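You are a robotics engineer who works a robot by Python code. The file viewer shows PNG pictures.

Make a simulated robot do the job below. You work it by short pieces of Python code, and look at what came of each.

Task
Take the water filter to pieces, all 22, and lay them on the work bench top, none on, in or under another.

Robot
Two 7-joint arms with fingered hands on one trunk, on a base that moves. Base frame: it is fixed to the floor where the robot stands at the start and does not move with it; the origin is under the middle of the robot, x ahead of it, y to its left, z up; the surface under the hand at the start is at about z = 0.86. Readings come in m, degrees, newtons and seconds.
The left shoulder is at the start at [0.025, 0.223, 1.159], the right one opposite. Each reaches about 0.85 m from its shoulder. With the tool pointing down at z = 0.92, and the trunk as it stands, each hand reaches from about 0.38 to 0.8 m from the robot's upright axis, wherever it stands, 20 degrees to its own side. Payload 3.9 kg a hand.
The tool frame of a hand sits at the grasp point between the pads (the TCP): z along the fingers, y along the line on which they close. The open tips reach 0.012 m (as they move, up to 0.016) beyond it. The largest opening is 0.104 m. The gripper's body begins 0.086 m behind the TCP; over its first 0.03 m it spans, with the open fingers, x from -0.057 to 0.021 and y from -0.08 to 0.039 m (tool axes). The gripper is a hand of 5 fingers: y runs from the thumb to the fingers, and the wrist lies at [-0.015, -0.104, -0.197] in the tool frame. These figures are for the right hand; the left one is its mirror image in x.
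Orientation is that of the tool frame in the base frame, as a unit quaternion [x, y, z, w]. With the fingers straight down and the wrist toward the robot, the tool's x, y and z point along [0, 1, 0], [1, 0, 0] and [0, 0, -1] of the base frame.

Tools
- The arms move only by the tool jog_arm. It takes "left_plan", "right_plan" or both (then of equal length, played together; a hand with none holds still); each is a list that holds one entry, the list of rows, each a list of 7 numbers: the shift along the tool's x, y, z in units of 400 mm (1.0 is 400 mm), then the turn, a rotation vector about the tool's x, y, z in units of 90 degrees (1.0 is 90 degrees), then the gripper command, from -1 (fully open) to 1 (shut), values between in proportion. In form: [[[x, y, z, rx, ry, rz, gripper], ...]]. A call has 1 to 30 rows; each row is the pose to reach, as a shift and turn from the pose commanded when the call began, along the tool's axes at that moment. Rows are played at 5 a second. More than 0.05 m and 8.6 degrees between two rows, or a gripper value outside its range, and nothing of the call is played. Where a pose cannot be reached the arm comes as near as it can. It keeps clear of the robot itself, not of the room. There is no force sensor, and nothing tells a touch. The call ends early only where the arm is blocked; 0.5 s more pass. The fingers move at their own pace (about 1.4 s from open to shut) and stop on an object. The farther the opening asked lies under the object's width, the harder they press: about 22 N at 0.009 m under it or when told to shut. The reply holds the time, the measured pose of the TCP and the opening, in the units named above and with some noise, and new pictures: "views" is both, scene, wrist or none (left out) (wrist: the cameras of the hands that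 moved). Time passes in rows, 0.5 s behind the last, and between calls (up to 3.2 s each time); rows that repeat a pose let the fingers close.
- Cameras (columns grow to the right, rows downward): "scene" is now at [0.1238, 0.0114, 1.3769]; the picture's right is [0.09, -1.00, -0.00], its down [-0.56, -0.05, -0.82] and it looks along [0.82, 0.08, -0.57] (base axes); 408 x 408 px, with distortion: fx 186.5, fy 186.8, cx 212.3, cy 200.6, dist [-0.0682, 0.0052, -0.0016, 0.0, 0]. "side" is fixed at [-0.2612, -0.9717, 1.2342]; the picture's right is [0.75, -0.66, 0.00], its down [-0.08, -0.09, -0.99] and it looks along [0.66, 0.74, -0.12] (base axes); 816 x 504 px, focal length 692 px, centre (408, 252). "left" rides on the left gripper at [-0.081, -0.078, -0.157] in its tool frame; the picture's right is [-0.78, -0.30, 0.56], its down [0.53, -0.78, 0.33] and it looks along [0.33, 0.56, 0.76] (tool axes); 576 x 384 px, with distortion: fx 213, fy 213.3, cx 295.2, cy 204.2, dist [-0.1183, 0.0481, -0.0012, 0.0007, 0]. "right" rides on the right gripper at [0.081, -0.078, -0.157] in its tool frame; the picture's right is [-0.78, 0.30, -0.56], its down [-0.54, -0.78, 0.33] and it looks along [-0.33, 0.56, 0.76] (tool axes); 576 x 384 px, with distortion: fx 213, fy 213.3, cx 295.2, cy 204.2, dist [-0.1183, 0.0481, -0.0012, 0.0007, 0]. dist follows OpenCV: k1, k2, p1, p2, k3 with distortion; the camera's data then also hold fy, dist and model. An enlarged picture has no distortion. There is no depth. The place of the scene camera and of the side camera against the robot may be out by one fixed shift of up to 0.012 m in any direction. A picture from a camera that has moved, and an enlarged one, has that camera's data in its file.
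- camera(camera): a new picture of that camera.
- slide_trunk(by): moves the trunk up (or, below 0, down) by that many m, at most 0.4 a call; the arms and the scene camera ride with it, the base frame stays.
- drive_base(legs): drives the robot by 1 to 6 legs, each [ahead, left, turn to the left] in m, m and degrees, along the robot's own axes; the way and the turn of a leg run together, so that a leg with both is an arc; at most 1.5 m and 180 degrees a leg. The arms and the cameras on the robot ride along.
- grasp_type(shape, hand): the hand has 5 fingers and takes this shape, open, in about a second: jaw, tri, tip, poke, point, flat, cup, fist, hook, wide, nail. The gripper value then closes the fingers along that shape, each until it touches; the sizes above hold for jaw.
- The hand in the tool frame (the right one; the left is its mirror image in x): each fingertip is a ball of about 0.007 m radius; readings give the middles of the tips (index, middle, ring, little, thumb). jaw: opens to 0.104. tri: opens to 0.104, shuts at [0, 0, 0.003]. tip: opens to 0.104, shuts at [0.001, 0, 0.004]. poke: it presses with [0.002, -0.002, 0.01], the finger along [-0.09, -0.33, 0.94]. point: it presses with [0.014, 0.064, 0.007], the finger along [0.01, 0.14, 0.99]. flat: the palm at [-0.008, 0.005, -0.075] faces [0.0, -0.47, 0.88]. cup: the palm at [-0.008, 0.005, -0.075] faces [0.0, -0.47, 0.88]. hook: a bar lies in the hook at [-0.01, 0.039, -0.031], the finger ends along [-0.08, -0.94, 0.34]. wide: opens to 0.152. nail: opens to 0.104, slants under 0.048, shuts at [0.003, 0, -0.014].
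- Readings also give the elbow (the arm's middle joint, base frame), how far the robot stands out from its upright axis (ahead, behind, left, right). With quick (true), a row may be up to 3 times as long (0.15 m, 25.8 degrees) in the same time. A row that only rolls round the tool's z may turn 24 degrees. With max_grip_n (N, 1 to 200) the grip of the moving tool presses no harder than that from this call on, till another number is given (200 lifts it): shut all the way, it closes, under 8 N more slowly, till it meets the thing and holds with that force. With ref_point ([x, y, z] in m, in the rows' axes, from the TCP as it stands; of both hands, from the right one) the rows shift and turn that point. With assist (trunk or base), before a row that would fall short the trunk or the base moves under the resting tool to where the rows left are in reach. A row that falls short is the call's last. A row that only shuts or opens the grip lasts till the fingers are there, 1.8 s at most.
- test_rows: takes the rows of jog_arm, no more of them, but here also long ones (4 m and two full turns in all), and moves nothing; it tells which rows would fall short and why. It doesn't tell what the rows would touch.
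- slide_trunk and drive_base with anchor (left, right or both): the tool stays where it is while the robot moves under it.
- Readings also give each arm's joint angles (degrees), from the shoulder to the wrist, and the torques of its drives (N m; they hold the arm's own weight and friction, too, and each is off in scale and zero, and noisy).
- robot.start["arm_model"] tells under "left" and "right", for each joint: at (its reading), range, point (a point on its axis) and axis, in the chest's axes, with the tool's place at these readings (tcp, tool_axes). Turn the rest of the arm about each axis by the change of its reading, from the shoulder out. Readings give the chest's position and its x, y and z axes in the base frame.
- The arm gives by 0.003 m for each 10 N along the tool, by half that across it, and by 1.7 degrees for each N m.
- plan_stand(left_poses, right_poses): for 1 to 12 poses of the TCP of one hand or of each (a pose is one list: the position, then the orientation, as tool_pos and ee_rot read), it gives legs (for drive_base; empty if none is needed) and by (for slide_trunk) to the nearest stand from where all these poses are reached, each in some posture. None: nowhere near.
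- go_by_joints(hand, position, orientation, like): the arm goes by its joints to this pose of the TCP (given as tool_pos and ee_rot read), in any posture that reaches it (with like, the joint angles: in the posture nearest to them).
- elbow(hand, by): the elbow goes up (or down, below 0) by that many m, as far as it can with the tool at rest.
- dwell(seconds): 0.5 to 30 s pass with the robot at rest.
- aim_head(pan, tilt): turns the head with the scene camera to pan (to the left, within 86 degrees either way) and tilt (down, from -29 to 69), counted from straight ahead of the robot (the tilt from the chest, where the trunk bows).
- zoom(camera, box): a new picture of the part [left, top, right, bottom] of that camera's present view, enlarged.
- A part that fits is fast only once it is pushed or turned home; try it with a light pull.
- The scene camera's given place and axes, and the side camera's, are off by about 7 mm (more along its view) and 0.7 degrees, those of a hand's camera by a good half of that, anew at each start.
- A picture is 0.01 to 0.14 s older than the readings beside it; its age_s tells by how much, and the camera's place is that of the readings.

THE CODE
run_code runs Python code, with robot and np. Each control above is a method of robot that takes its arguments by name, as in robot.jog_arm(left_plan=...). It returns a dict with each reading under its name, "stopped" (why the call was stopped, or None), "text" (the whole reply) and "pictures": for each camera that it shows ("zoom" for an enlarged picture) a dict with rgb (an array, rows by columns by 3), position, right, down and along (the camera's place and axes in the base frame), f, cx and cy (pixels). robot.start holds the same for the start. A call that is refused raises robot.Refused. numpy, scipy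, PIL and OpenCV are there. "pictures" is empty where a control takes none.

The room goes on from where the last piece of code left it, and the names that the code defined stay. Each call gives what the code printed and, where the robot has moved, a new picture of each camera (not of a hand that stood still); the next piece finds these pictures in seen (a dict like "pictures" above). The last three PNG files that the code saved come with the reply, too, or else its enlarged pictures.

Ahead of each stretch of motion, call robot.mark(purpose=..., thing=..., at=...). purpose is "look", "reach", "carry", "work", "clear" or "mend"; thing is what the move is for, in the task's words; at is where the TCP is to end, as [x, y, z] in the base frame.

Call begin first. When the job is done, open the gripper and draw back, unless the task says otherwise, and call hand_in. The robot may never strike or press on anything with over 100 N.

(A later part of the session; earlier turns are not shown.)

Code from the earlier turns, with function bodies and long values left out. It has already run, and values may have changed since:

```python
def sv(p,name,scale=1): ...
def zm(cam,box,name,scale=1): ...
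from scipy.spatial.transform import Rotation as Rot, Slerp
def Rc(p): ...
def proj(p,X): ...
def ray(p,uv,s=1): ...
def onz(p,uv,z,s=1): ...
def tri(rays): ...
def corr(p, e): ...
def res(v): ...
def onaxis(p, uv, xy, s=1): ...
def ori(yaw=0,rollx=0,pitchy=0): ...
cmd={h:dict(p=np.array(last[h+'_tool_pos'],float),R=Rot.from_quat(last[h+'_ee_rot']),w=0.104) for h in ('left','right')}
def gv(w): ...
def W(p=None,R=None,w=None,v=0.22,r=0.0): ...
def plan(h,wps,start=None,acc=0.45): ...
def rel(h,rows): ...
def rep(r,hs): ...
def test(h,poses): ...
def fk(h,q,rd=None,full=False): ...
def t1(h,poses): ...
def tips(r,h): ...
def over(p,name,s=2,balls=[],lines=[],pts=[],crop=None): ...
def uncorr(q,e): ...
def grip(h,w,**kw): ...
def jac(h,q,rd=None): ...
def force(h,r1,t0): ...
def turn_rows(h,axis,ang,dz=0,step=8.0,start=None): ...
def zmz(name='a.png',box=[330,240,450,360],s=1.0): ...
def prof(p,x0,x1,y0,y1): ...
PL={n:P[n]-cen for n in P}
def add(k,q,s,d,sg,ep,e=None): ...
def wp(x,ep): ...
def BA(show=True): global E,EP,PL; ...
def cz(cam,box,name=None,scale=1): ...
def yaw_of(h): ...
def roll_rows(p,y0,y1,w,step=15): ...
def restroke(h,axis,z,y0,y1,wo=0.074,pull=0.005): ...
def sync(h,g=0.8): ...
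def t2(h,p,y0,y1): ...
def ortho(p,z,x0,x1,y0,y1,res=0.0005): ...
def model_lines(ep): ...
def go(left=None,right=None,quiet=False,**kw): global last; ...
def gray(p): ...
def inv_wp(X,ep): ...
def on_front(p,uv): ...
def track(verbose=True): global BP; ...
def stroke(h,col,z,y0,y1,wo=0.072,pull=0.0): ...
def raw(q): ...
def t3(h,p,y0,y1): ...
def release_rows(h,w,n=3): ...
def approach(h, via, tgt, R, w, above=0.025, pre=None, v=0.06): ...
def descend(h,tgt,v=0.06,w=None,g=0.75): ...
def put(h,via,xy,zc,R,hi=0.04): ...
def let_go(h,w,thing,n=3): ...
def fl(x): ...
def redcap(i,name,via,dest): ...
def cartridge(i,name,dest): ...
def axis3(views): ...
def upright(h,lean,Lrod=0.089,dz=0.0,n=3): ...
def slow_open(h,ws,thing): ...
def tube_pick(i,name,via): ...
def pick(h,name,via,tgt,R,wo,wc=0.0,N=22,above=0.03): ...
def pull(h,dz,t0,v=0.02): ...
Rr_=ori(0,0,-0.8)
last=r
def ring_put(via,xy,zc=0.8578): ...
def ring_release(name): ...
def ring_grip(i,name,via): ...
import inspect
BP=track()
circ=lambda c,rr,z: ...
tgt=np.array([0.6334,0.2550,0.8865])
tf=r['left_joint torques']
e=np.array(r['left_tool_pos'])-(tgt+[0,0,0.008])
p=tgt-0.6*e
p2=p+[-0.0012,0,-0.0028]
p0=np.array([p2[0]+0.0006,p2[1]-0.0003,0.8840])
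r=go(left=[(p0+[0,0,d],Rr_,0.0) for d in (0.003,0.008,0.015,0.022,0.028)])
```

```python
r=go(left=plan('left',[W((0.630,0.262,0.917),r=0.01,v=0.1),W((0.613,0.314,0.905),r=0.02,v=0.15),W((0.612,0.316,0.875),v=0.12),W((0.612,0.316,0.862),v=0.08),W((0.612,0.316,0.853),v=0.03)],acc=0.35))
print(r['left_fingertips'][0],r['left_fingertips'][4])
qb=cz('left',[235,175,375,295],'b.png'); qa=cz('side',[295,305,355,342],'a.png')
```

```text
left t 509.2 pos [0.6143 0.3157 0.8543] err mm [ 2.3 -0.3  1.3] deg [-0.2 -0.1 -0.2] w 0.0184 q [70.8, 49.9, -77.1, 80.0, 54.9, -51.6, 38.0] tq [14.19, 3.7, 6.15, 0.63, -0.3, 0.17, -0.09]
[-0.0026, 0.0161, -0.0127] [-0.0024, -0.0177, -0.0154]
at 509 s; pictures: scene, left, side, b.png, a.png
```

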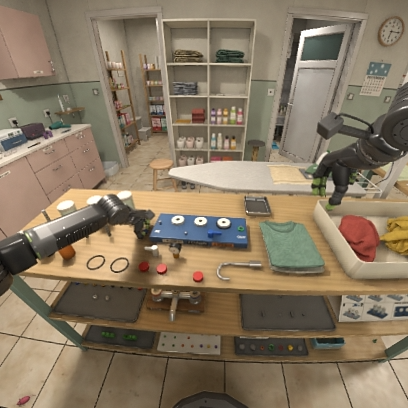

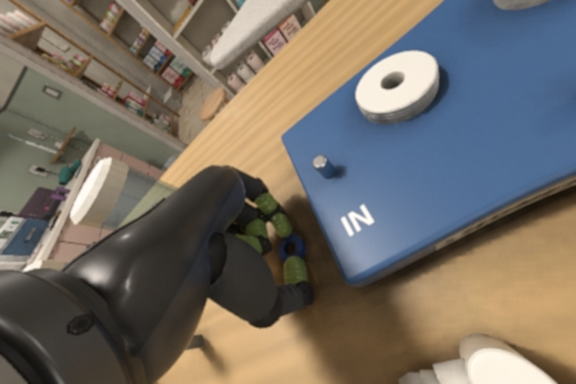

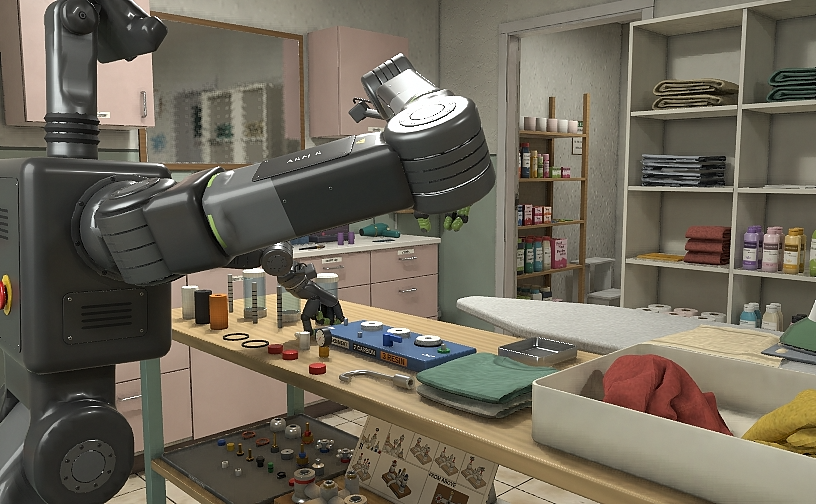

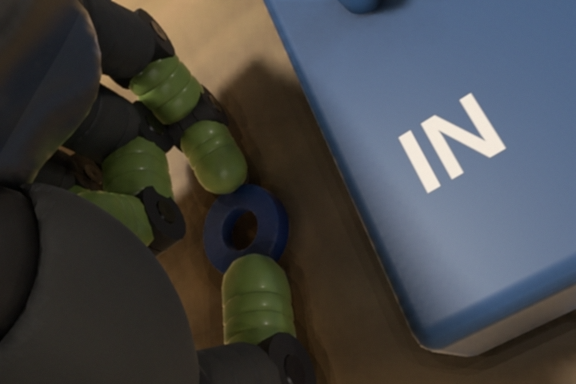

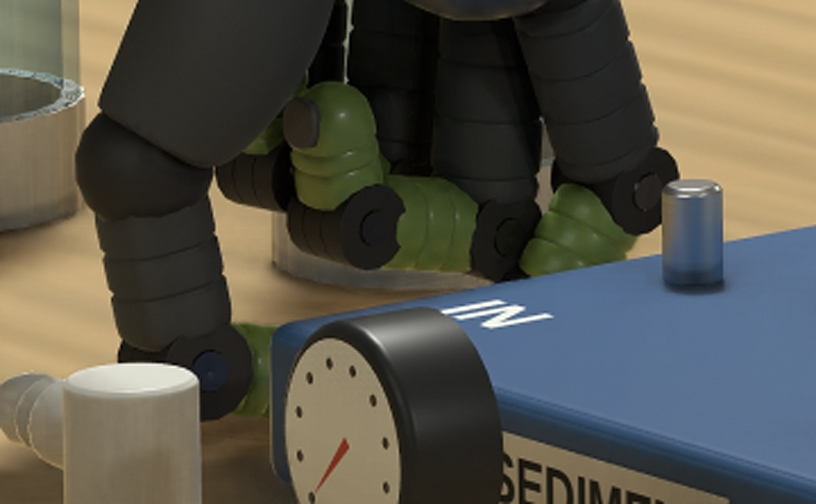

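```python
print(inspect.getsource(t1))
al=wp((-0.0456,-0.0448),BP)[:2]; ag=wp(PL['sp'],BP)[:2]; print(al,ag)
print(t1('right',[((0.53,-0.05,1.03),ori(0)),((*al,0.95),ori(0)),((*al,0.911),ori(0)),((*al,0.945),ori(0)),((0.508,0.075,0.92),ori(0)),((0.508,0.075,0.879),ori(0)),((0.508,0.075,0.93),ori(0)),((*ag,0.93),ori(0)),((*ag,0.885),ori(0)),((*ag,0.93),ori(0)),((0.46,0.125,0.93),ori(0)),((0.46,0.125,0.853),ori(0))]))
qa=cz('side',[372,322,422,353]); over(qa,'a.png',1,lines=[circ(al,0.0105,0.9156),circ(al,0.0105,0.892)])
qs=cz('scene',[130,235,270,300],'b.png')
```

```text
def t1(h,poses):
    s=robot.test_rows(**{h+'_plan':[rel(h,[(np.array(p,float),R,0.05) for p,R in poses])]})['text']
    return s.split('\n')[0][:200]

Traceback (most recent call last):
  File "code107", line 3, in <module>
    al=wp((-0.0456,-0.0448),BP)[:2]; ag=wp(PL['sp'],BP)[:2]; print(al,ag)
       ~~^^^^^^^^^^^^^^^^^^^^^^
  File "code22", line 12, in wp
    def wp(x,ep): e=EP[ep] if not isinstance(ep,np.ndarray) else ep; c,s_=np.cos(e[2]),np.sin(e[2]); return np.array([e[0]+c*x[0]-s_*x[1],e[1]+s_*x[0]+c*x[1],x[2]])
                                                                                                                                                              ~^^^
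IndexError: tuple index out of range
at 509 s; pictures: none, as the robot has not moved
```

```python
al=wp((-0.0456,-0.0448,0.9),BP)[:2]; ag=wp(PL['sp'],BP)[:2]; print(al,ag)
print(t1('right',[((0.53,-0.05,1.03),ori(0)),((*al,0.95),ori(0)),((*al,0.911),ori(0)),((*al,0.945),ori(0)),((0.508,0.075,0.92),ori(0)),((0.508,0.075,0.879),ori(0)),((0.508,0.075,0.93),ori(0)),((*ag,0.93),ori(0)),((*ag,0.885),ori(0)),((*ag,0.93),ori(0)),((0.46,0.125,0.93),ori(0)),((0.46,0.125,0.853),ori(0))]))
qa=cz('side',[372,322,422,353]); over(qa,'a.png',1,lines=[circ(al,0.0105,0.9156),circ(al,0.0105,0.892)])
qs=cz('scene',[130,235,270,300],'b.png')
```

```text
[0.588 0.054] [ 0.634  -0.0555]
every row is in reach
at 509 s; pictures: scene, side, a.png, b.png
```

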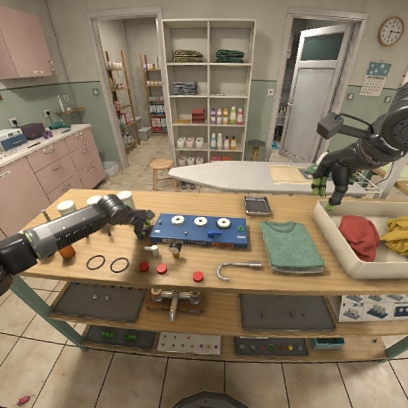

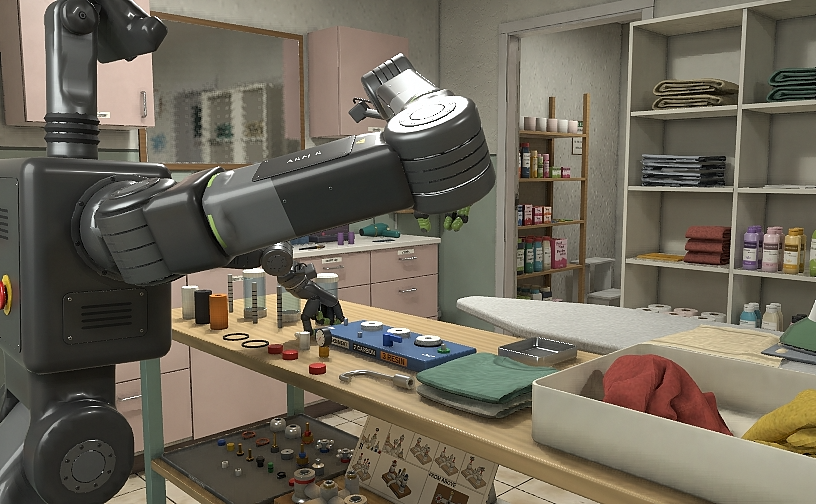

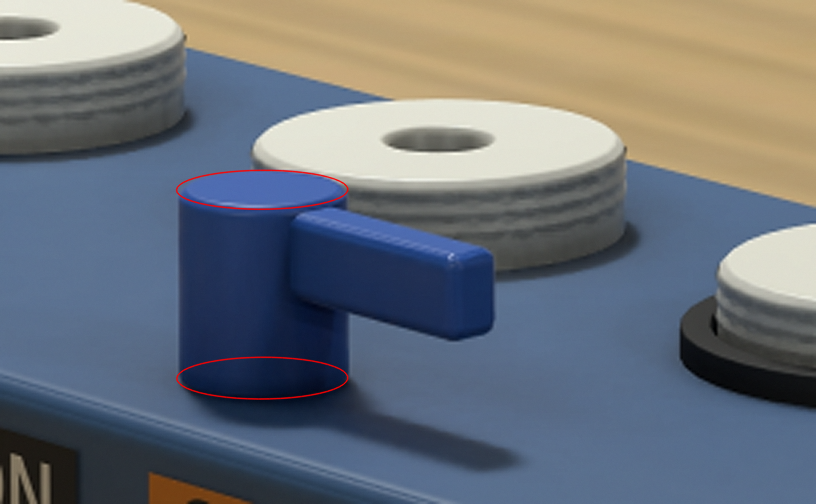

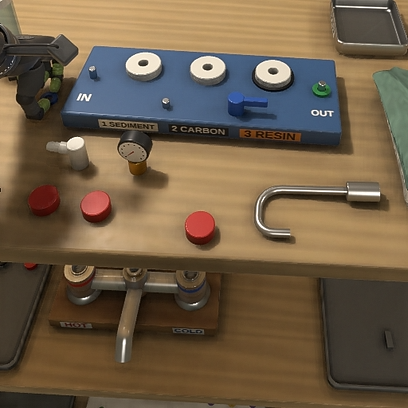

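```python
c=cmd['left']; robot.mark(purpose='clear',thing='blue washer',at=[0.61,0.316,0.95])
rows=[(c['p']+[0,0,0.0015],Rr_,0.034),(c['p']+[0,0,0.002],Rr_,0.034),(c['p']+[0,0,0.003],Rr_,0.034)]
st=dict(p=rows[-1][0],R=Rr_,w=0.034)
go(left=rows+plan('left',[W((0.611,0.316,0.89),v=0.12),W((0.605,0.31,0.95),w=0.05,v=0.2)],start=st))
tgt=np.array([al[0],al[1],0.911])
robot.mark(purpose='reach',thing='blue lever',at=fl(tgt))
r=approach('right',[W((0.55,0.0,1.0),r=0.05)],tgt,ori(0),0.04,above=0.03)
qb=cz('right',[230,190,350,290]); over(qb,'b.png',1,lines=[circ(al,0.0105,0.9156),circ(al,0.0105,0.892)])
```

```text
left t 511.1 pos [0.6073 0.3111 0.9495] err mm [ 2.3  1.1 -0.5] deg [-0.2  0.2 -0. ] w 0.0498 q [79.4, 52.4, -74.3, 86.0, 60.4, -63.0, 36.5] tq [16.5, 2.41, 7.91, 0.43, -0.3, 0.46, -0.07]
right t 513.8 pos [0.5872 0.0536 0.9408] err mm [-0.8 -0.4 -0.2] deg [-0.1  0.1  0.3] w 0.0392 q [92.9, 5.8, -95.7, 74.2, -123.9, 72.5, -104.6] tq [18.12, -0.79, 6.29, -0.19, -0.61, -0.09, 0.18]
at 514 s; pictures: scene, right, left, side, b.png
```

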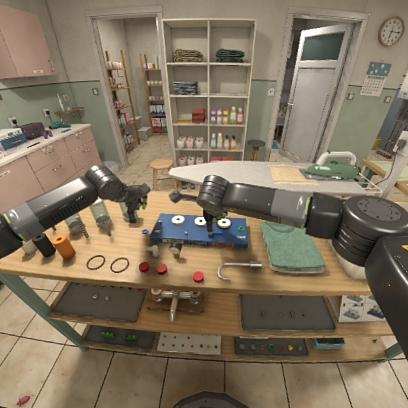

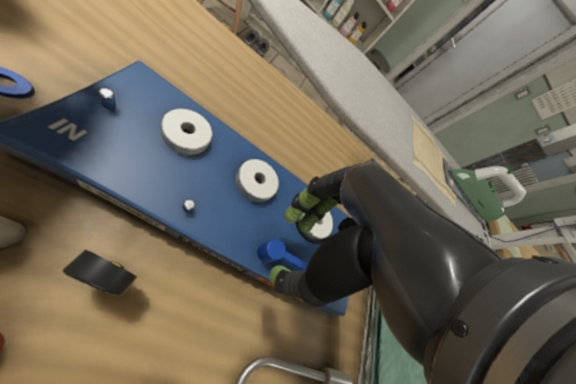

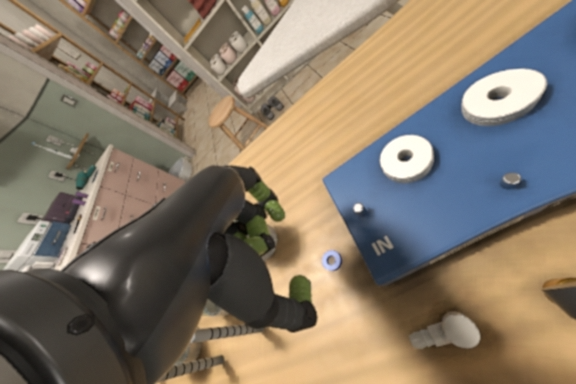

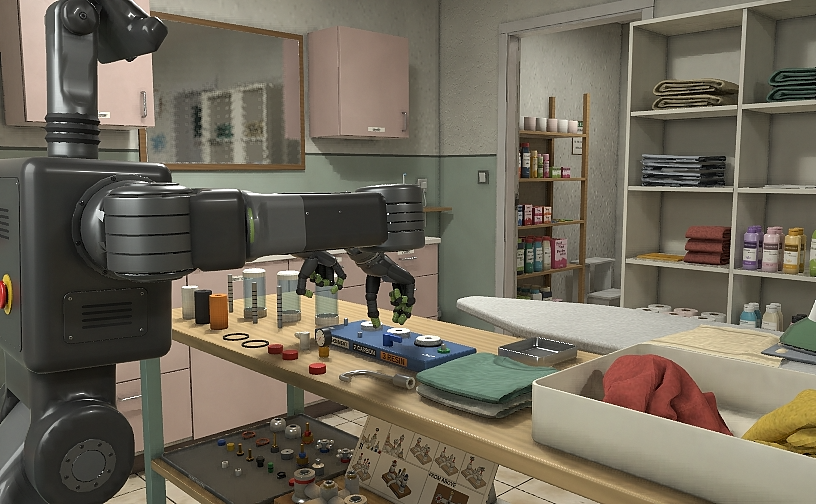

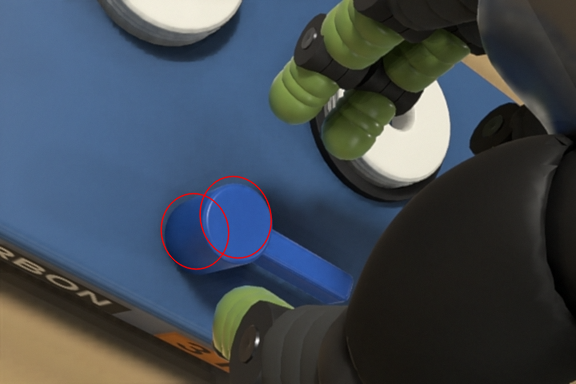

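```python
tgt=np.array([al[0]-0.0008,al[1],0.911])
r=descend('right',tgt)
e=np.array(r['right_tool_pos'])-tgt; c=cmd['right']; big=np.abs(e).max()>0.0018; p=c['p']-0.7*e*big
r=go(right=([(p,c['R'],0.036)] if big else [])+[(p,c['R'],0.004)],max_grip_n=22); print(np.array(r['right_fingertips'])[[0,1,4]].tolist())
zl=r['right_tool_pos'][2]; t0=r['right_joint torques']
robot.mark(purpose='work',thing='blue lever',at=fl(p+[0,0,0.025]))
r=pull('right',0.007,t0)
qa=cz('side',[362,305,432,353],'a.png'); qb=cz('right',[230,190,350,290],'b.png')
```

```text
right t 514.9 pos [0.5865 0.0544 0.9108] err mm [-0.7  0.4 -0.2] deg [-0.1  0.1  0.3] w 0.0392 q [90.3, 5.2, -97.5, 73.3, -126.2, 70.4, -103.1] tq [17.42, -0.17, 5.75, 0.15, -0.69, -0.2, 0.21]
right t 516.6 pos [0.5863 0.0546 0.9104] err mm [-0.9  0.6 -0.6] deg [-0.1  0.1  0.3] w 0.0118 q [90.2, 5.3, -97.6, 73.5, -126.3, 70.4, -103.0] tq [17.84, 0.26, 5.96, 0.55, -0.64, 0.14, 0.22]
[[0.0083, 0.0132, 0.0039], [-0.009, 0.0125, 0.0037], [0.0013, -0.0145, 0.0027]]
right t 517.7 pos [0.5877 0.0539 0.9184] err mm [ 0.5 -0.1  0.4] deg [-0.1  0.1  0.3] w 0.0113 q [91.0, 5.4, -97.1, 73.4, -125.5, 70.8, -103.6] tq [16.75, -0.24, 5.73, 0.4, -0.76, -0.11, 0.21]
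F [ 1.9  1.2 -2.1] [[0.0093, 0.012, 0.0033], [-0.009, 0.0125, 0.0037], [0.0002, -0.0135, 0.0025]]
at 518 s; pictures: scene, right, side, a.png, b.png
```

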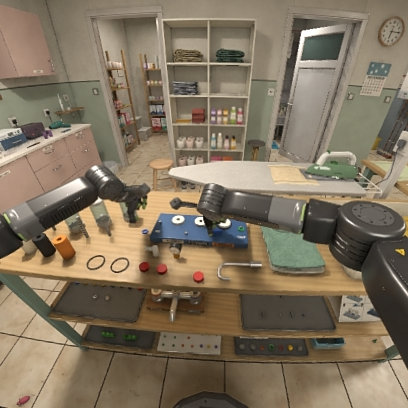

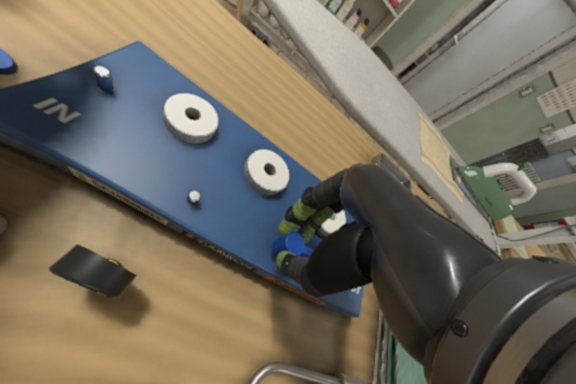

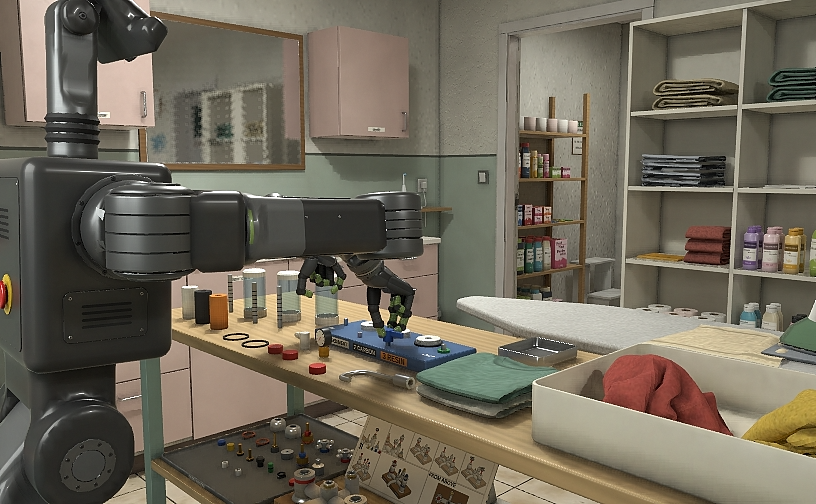

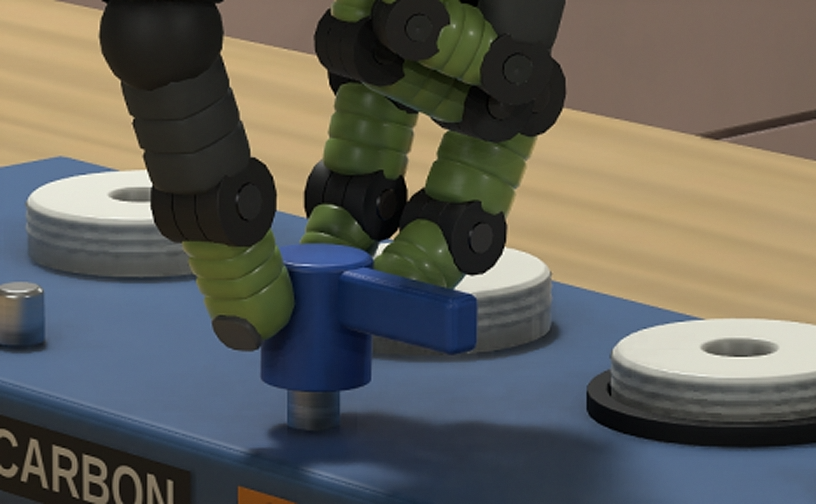

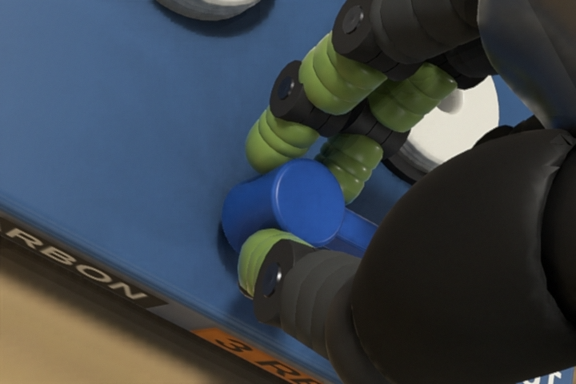

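```python
xy=(0.510,0.075); zc=0.8795
robot.mark(purpose='carry',thing='blue lever',at=[*xy,zc])
c=cmd['right']
r=put('right',[W(c['p']+[0,0,0.013],v=0.04,r=0.003),W((0.575,0.057,0.940),r=0.01,v=0.1)],xy,zc,ori(0),hi=0.05)
print(np.array(r['right_fingertips'])[[0,1,4]].tolist())
qa=cz('side',[315,325,395,375],'a.png'); qb=cz('right',[220,180,360,300],'b.png')
```

```text
right t 519.9 pos [0.5119 0.0761 0.8812] err mm [1.9 1.1 2.2] deg [-0.1  0.1  0.3] w 0.0113 q [88.6, 5.2, -101.0, 87.7, -131.4, 76.6, -88.6] tq [15.08, -0.3, 6.27, 1.57, -0.74, -0.07, 0.29]
[[0.0093, 0.012, 0.0033], [-0.009, 0.0125, 0.0037], [0.0002, -0.0135, 0.0025]]
at 520 s; pictures: scene, right, side, a.png, b.png
```

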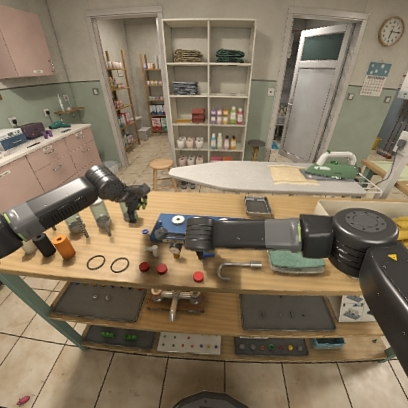

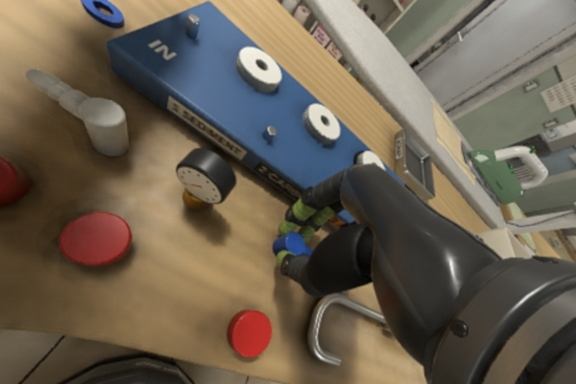

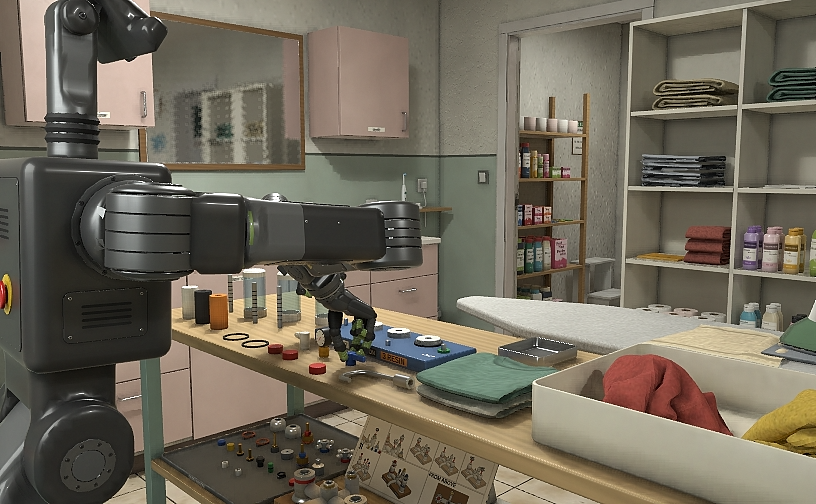

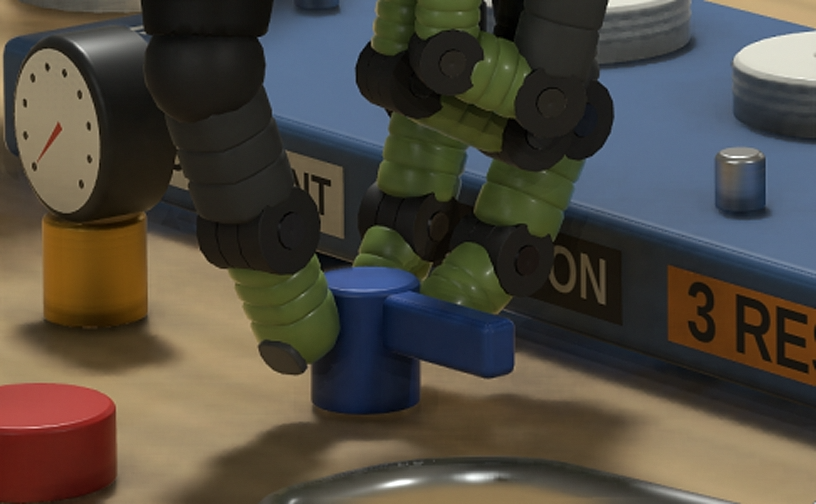

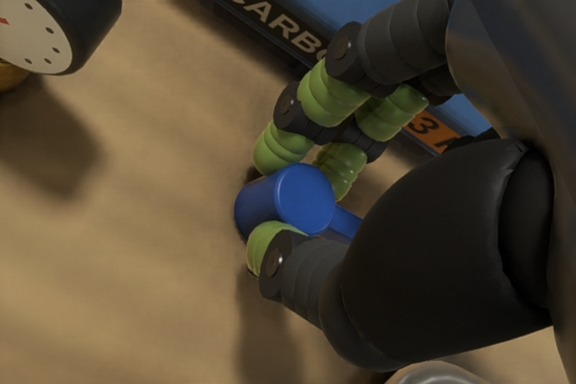

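```python
qa=cz('side',[335,345,375,370]); cc=np.array(last['right_tool_pos'])[:2]+[0.001,0]
over(qa,'a.png',1,lines=[circ(cc,0.0105,0.860),circ(cc,0.0105,0.8864)])
```

```text
at 520 s; pictures: a.png
```

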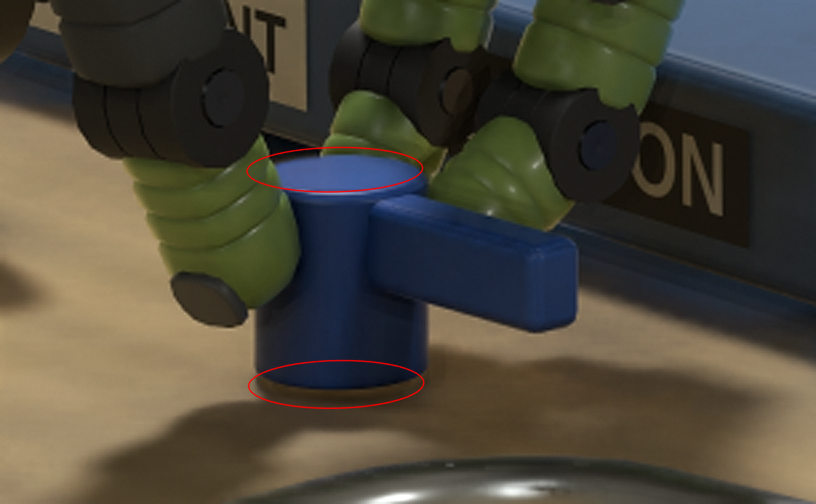

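```python
c=cmd['right']; r=go(right=[(c['p']-[0,0,0.0025],c['R'],c['w'])])
let_go('right',0.036,'blue lever')
c=cmd['right']
r=go(right=plan('right',[W(c['p']+[-0.001,0,0.018],v=0.08)]),quiet=True)
qa=cz('side',[315,325,395,375],'a.png')
```

```text
right t 520.5 pos [0.51   0.0751 0.8806] err mm [0.  0.1 4.1] deg [-0.1 -0.1  0.3] w 0.0116 q [88.4, 5.2, -101.2, 87.7, -131.6, 76.5, -88.4] tq [14.1, -0.77, 5.46, -0.12, -0.35, 0.03, 0.2]
at 523 s; pictures: scene, right, side, a.png
```

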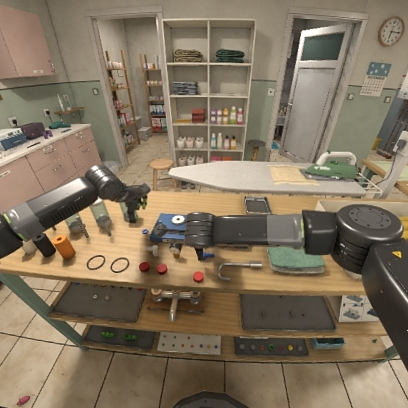

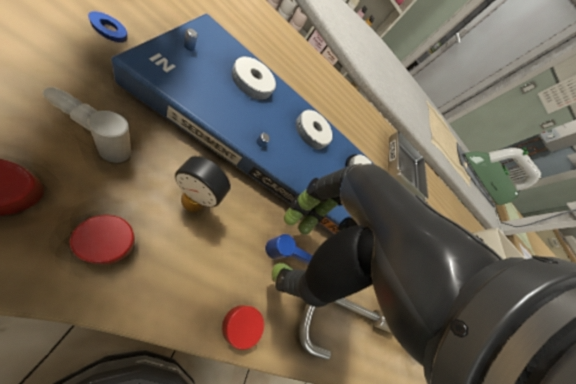

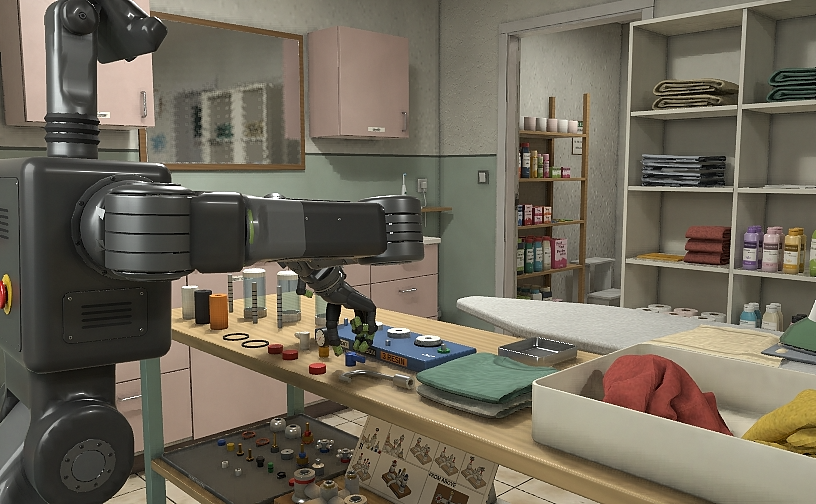

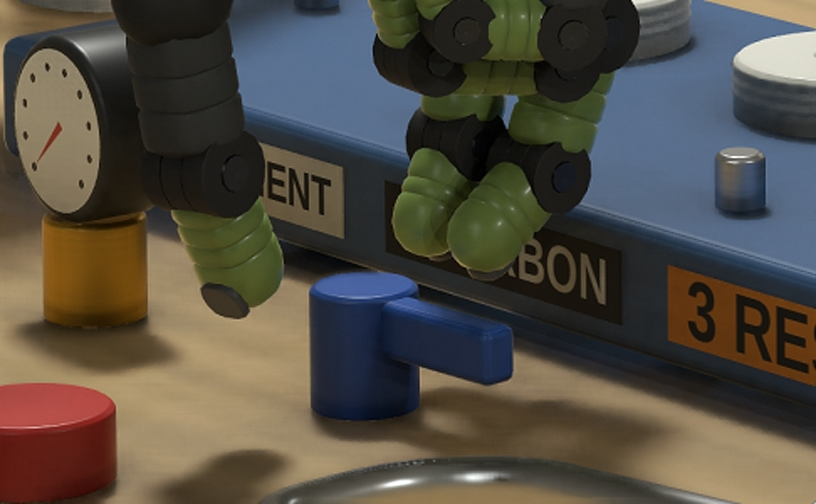

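```python
robot.mark(purpose='reach',thing='green washer',at=[float(ag[0]),float(ag[1]),0.885])
r=go(right=plan('right',[W((0.515,0.07,0.935),r=0.02,v=0.15),W((ag[0]-0.005,ag[1],0.95),Rr_,w=0.07,v=0.2)]),quiet=True)
r=robot.grasp_type(shape='nail',hand='right'); last=r; cmd['right']['w']=0.104
c=cmd['right']
r=go(right=[(np.array([ag[0]-0.005*(1-t),ag[1],0.95-0.036*t]),Rr_,w) for t,w in ((0.08,0.035),(0.25,0.035),(0.5,0.035),(0.75,0.035),(0.92,0.035),(1,0.035))])
print(r['right_fingertips'],tips(r,'right')[[0,4]])
qb=cz('right',[235,205,335,285]); over(qb,'b.png',1,lines=[circ(ag,0.012,0.8965),circ(ag,0.012,0.892),circ(ag,0.005,0.9075)])
qa=cz('side',[415,322,475,360]); over(qa,'a.png',1,lines=[circ(ag,0.012,0.8965),circ(ag,0.012,0.892),circ(ag,0.005,0.9075)])
```

```text
right t 527.8 pos [ 0.6325 -0.0561  0.915 ] err mm [-1.5 -0.6  1. ] deg [-0.1  0.2  0.3] w 0.0344 q [91.1, 18.4, -98.2, 74.0, -123.4, 62.4, -113.6] tq [17.2, 0.21, 6.66, 0.3, -0.62, -0.22, 0.27]
[[0.0013, 0.0227, -0.0143], [-0.0096, -0.0044, -0.0481], [-0.0248, -0.0062, -0.0568], [-0.0366, -0.0079, -0.0628], [0.0009, -0.0255, -0.0149]] [[ 0.655  -0.0547  0.9295]
 [ 0.6068 -0.0553  0.9296]]
at 528 s; pictures: scene, right, side, b.png, a.png
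```

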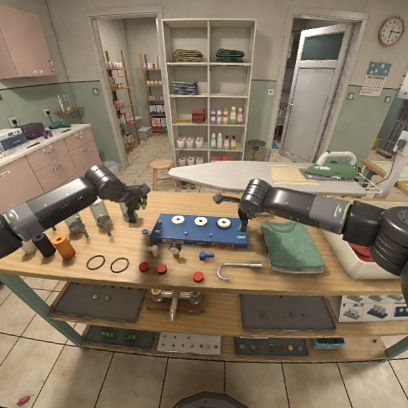

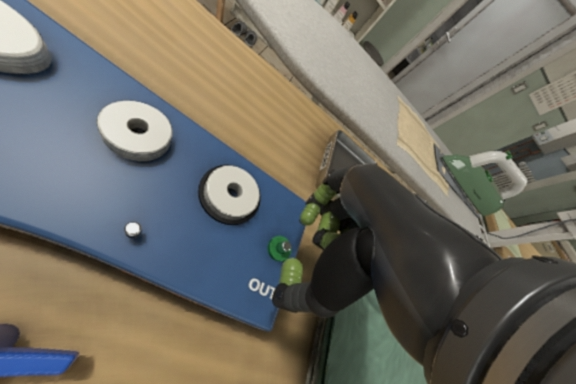

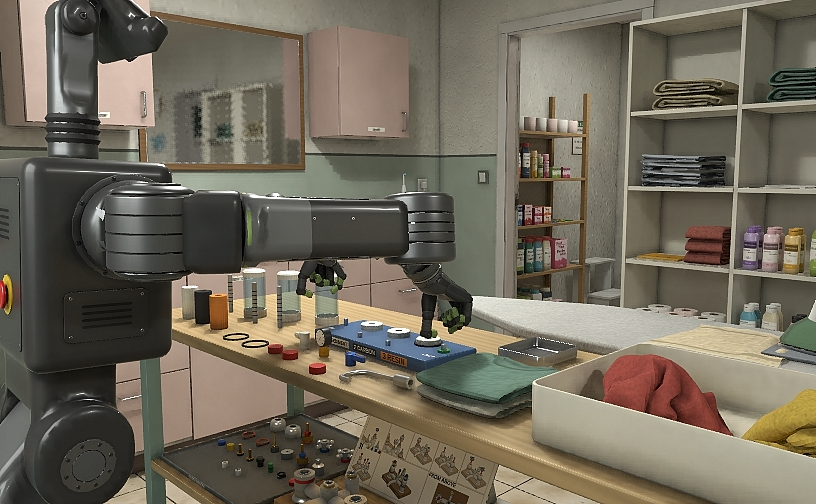

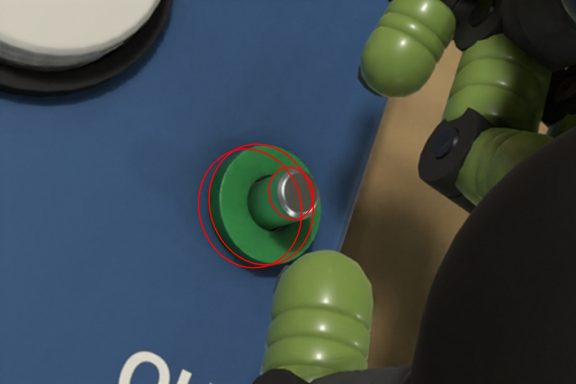

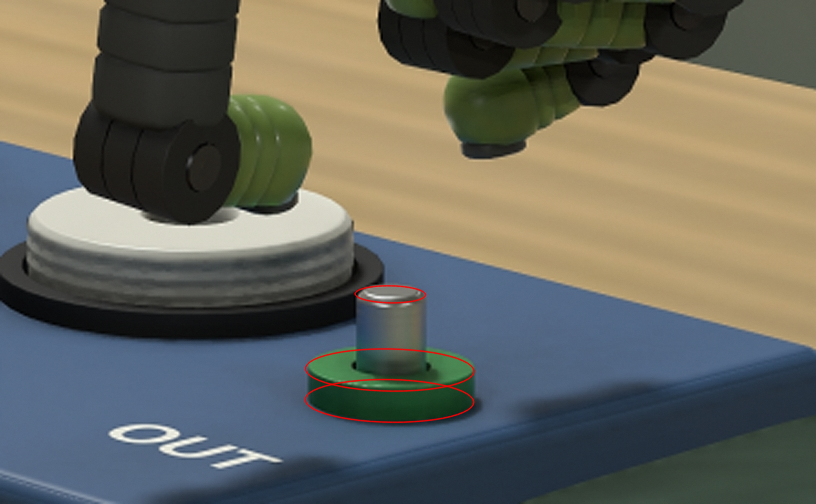

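```python
tgt=np.array([0.6352,-0.057,0.8855])
sync('right',0.7)
r=go(right=plan('right',[W(tgt+[0,0,0.008],Rr_,v=0.05)])); tf=r['right_joint torques']
e=np.array(r['right_tool_pos'])-(tgt+[0,0,0.008]); p=tgt-0.6*e
r=go(right=[(p+[0,0,0.003],Rr_,0.035),(p-[0,0,0.001],Rr_,0.035)],max_grip_n=5); print(force('right',r,tf),tips(r,'right')[[0,4]])
qb=cz('right',[245,195,345,275],'b.png'); qa=cz('side',[418,328,470,360],'a.png')
```

```text
right t 528.8 pos [ 0.6361 -0.0577  0.8938] err mm [ 0.9 -0.7  0.3] deg [-0.1  0.2  0.3] w 0.0343 q [89.3, 18.0, -99.0, 72.5, -124.9, 60.5, -113.2] tq [17.29, 0.06, 6.23, 1.24, -0.67, -0.33, 0.24]
right t 529.7 pos [ 0.6354 -0.0556  0.8845] err mm [0.7 1.  0.2] deg [-0.1  0.2  0.4] w 0.0343 q [88.4, 17.6, -99.4, 72.1, -125.7, 59.8, -112.5] tq [17.38, 0.51, 6.14, 0.41, -0.7, -0.18, 0.3]
[ 0.4 -0.7 -0.3] [[ 0.6593 -0.0532  0.8981]
 [ 0.6097 -0.0549  0.8991]]
at 530 s; pictures: scene, right, side, b.png, a.png
```

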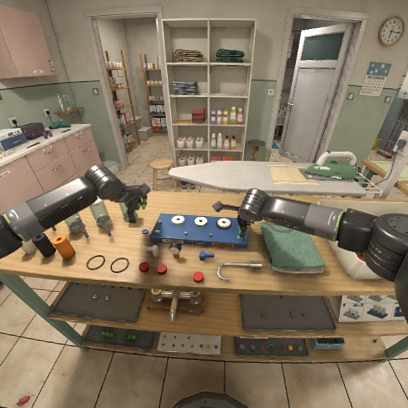

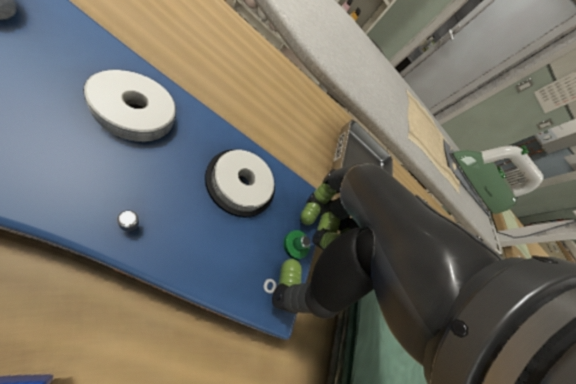

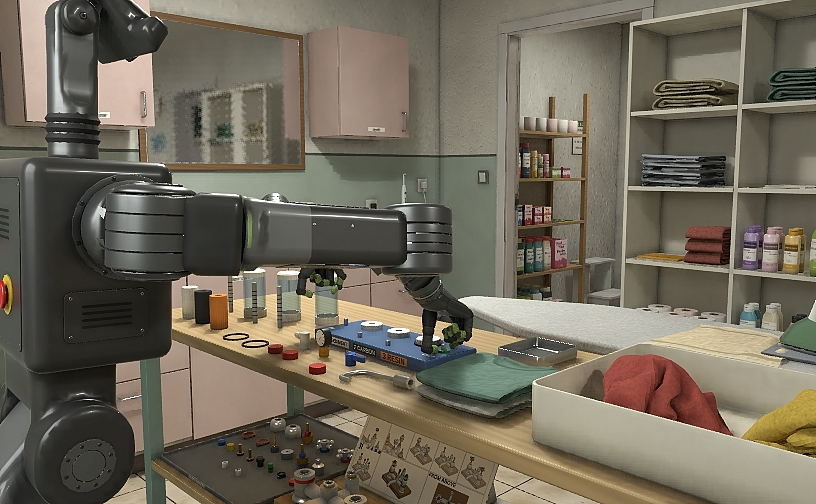

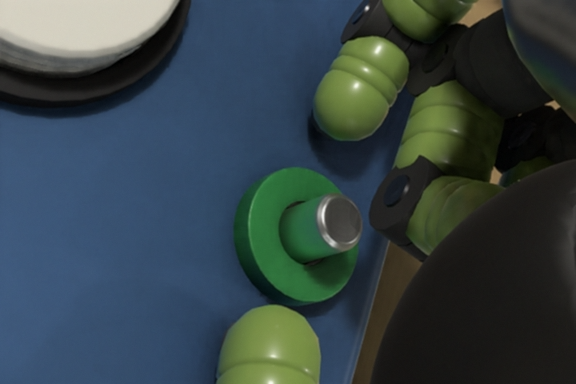

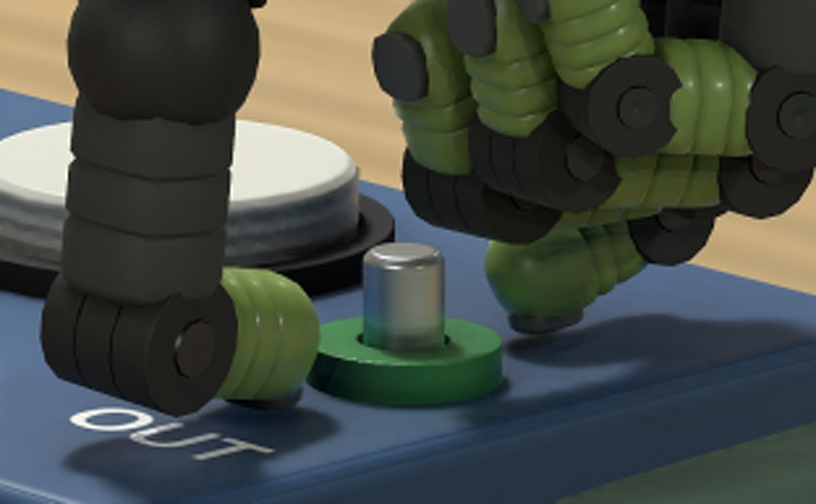

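```python
p2=p+[-0.0002,-0.0008,-0.0035]
r=go(right=[(p2,Rr_,0.031),(p2,Rr_,0.0)],max_grip_n=5); print(force('right',r,tf),tips(r,'right')[[0,4]],r['right_fingertips'][0],r['right_fingertips'][4])
qb=cz('right',[245,195,345,275],'b.png'); qa=cz('side',[418,328,470,360],'a.png')
```

```text
right t 530.8 pos [ 0.6353 -0.0568  0.883 ] err mm [0.8 0.6 1.2] deg [-0.2  0.1  0.3] w 0.02 q [88.3, 17.7, -99.4, 72.1, -125.9, 59.6, -112.4] tq [16.08, -0.78, 4.55, 0.19, -0.24, -0.03, 0.12]
[-0.5 -0.5 -3.6] [[ 0.6508 -0.0535  0.8955]
 [ 0.6162 -0.0548  0.8977]] [0.0032, 0.0157, -0.0123] [0.002, -0.0189, -0.015]
at 531 s; pictures: scene, right, side, b.png, a.png
```

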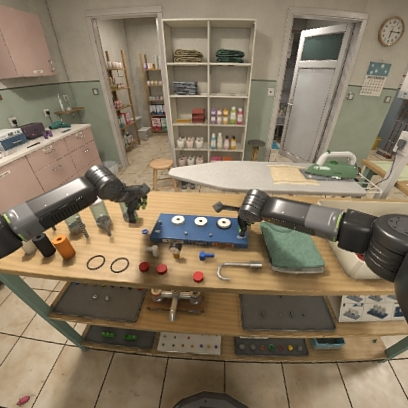

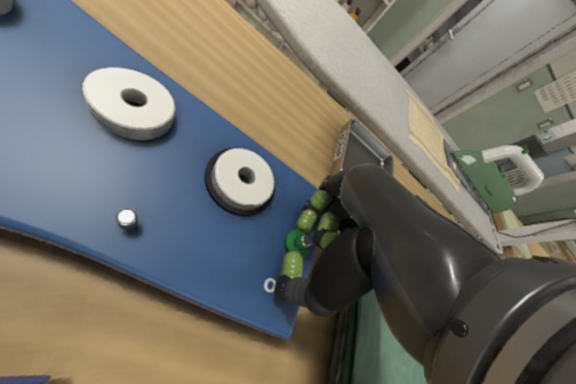

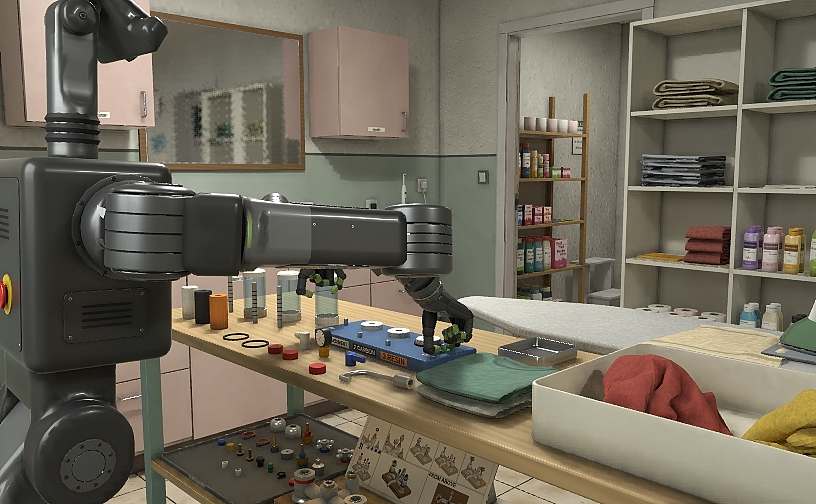

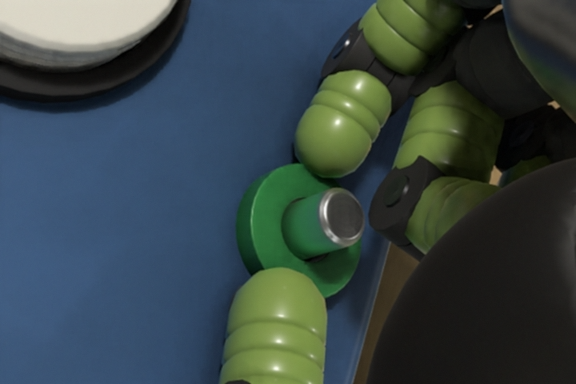

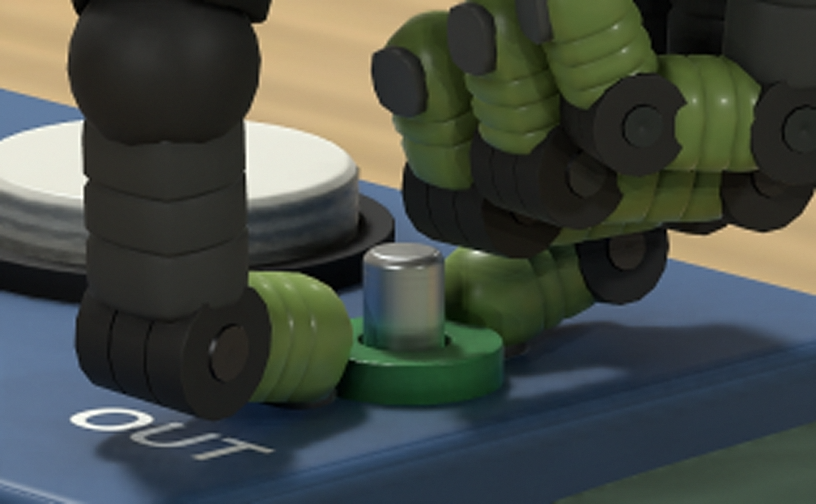

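```python
robot.mark(purpose='carry',thing='green washer',at=[0.455,0.127,0.853])
p0=np.array([p2[0]+0.0002,p2[1],0.8832])
r=go(right=[(p0+[0,0,d],Rr_,0.0) for d in (0.003,0.008,0.015,0.022,0.028)])
print(force('right',r,tf),r['right_fingertips'])
qb=cz('right',[245,195,345,275],'b.png'); qa=cz('side',[410,312,480,355],'a.png')
print(t1('right',[((0.60,-0.02,0.93),Rr_),((0.47,0.11,0.92),Rr_),((0.452,0.127,0.88),Rr_),((0.452,0.127,0.852),Rr_)]))
```

```text
right t 532.3 pos [ 0.6363 -0.057   0.9117] err mm [1.6 0.4 0.5] deg [-0.2  0.2  0.3] w 0.0181 q [90.9, 18.5, -98.3, 73.6, -123.5, 62.0, -113.9] tq [17.63, 0.06, 6.19, -0.31, -0.48, -0.28, 0.16]
[-0.  -0.4 -0.4] [[0.0032, 0.0157, -0.0123], [-0.0086, -0.0025, -0.0567], [-0.0253, -0.0056, -0.0644], [-0.0374, -0.0067, -0.0698], [0.002, -0.0185, -0.0153]]
every row is in reach
at 532 s; pictures: scene, right, side, b.png, a.png
```

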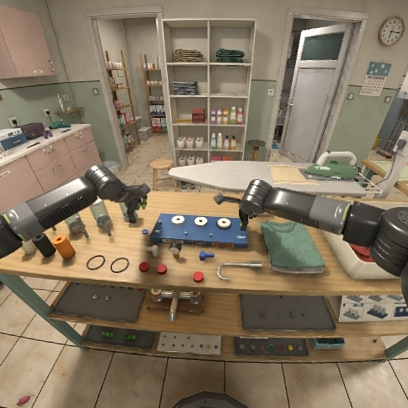

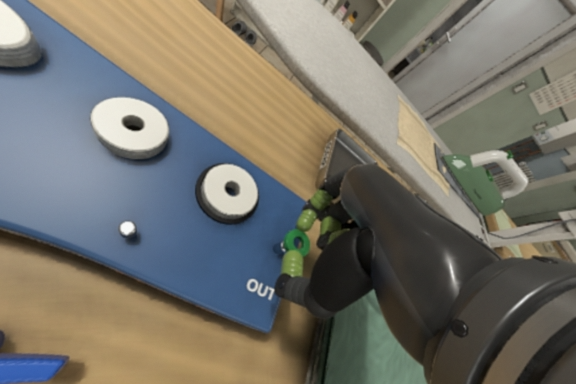

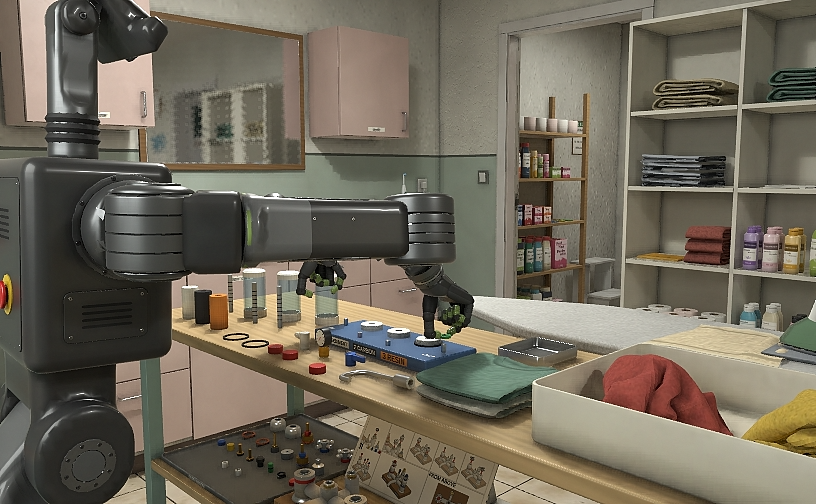

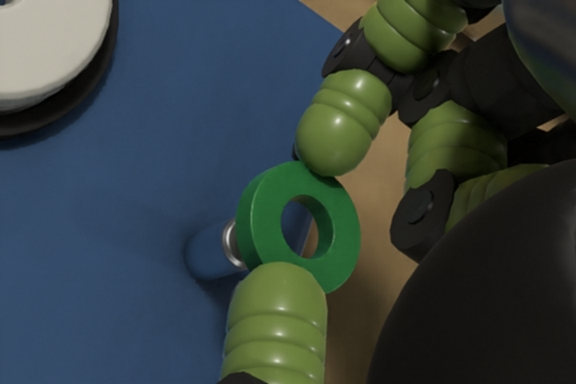

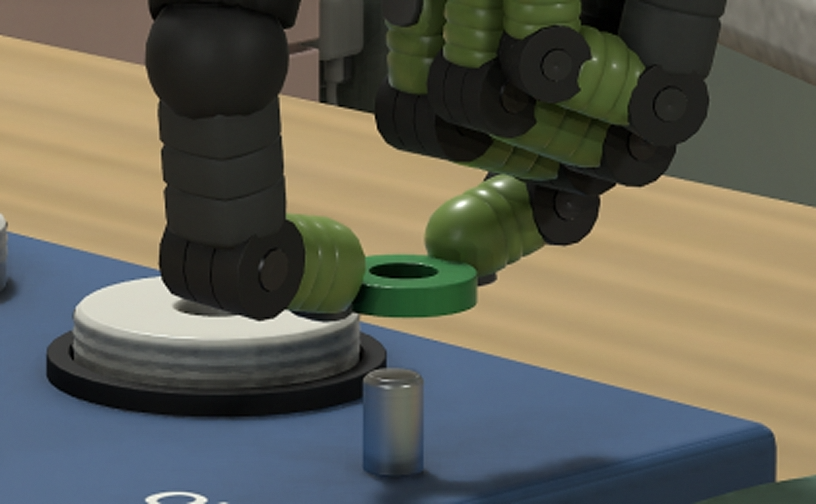

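```python
Rg=Rot.from_euler('z',-12,degrees=True)*Rr_
print(Rg.as_matrix().round(3))
print(t1('right',[((0.60,-0.02,0.93),Rr_),((0.47,0.10,0.92),Rg),((0.452,0.124,0.88),Rg),((0.452,0.124,0.852),Rg)]))
qs=cz('scene',[130,235,230,295])
over(qs,'b.png',2,lines=[circ((0.452,0.124),0.012,0.86),circ((0.436,0.077),0.0175,0.872),circ((0.452,0.195),0.0175,0.872),circ((0.512,0.161),0.008,0.86),circ((0.511,0.075),0.0105,0.86)])
```

```text
[[ 0.208  0.978  0.014]
 [ 0.978 -0.208 -0.003]
 [ 0.     0.014 -1.   ]]
every row is in reach
at 532 s; pictures: scene, side, b.png
```

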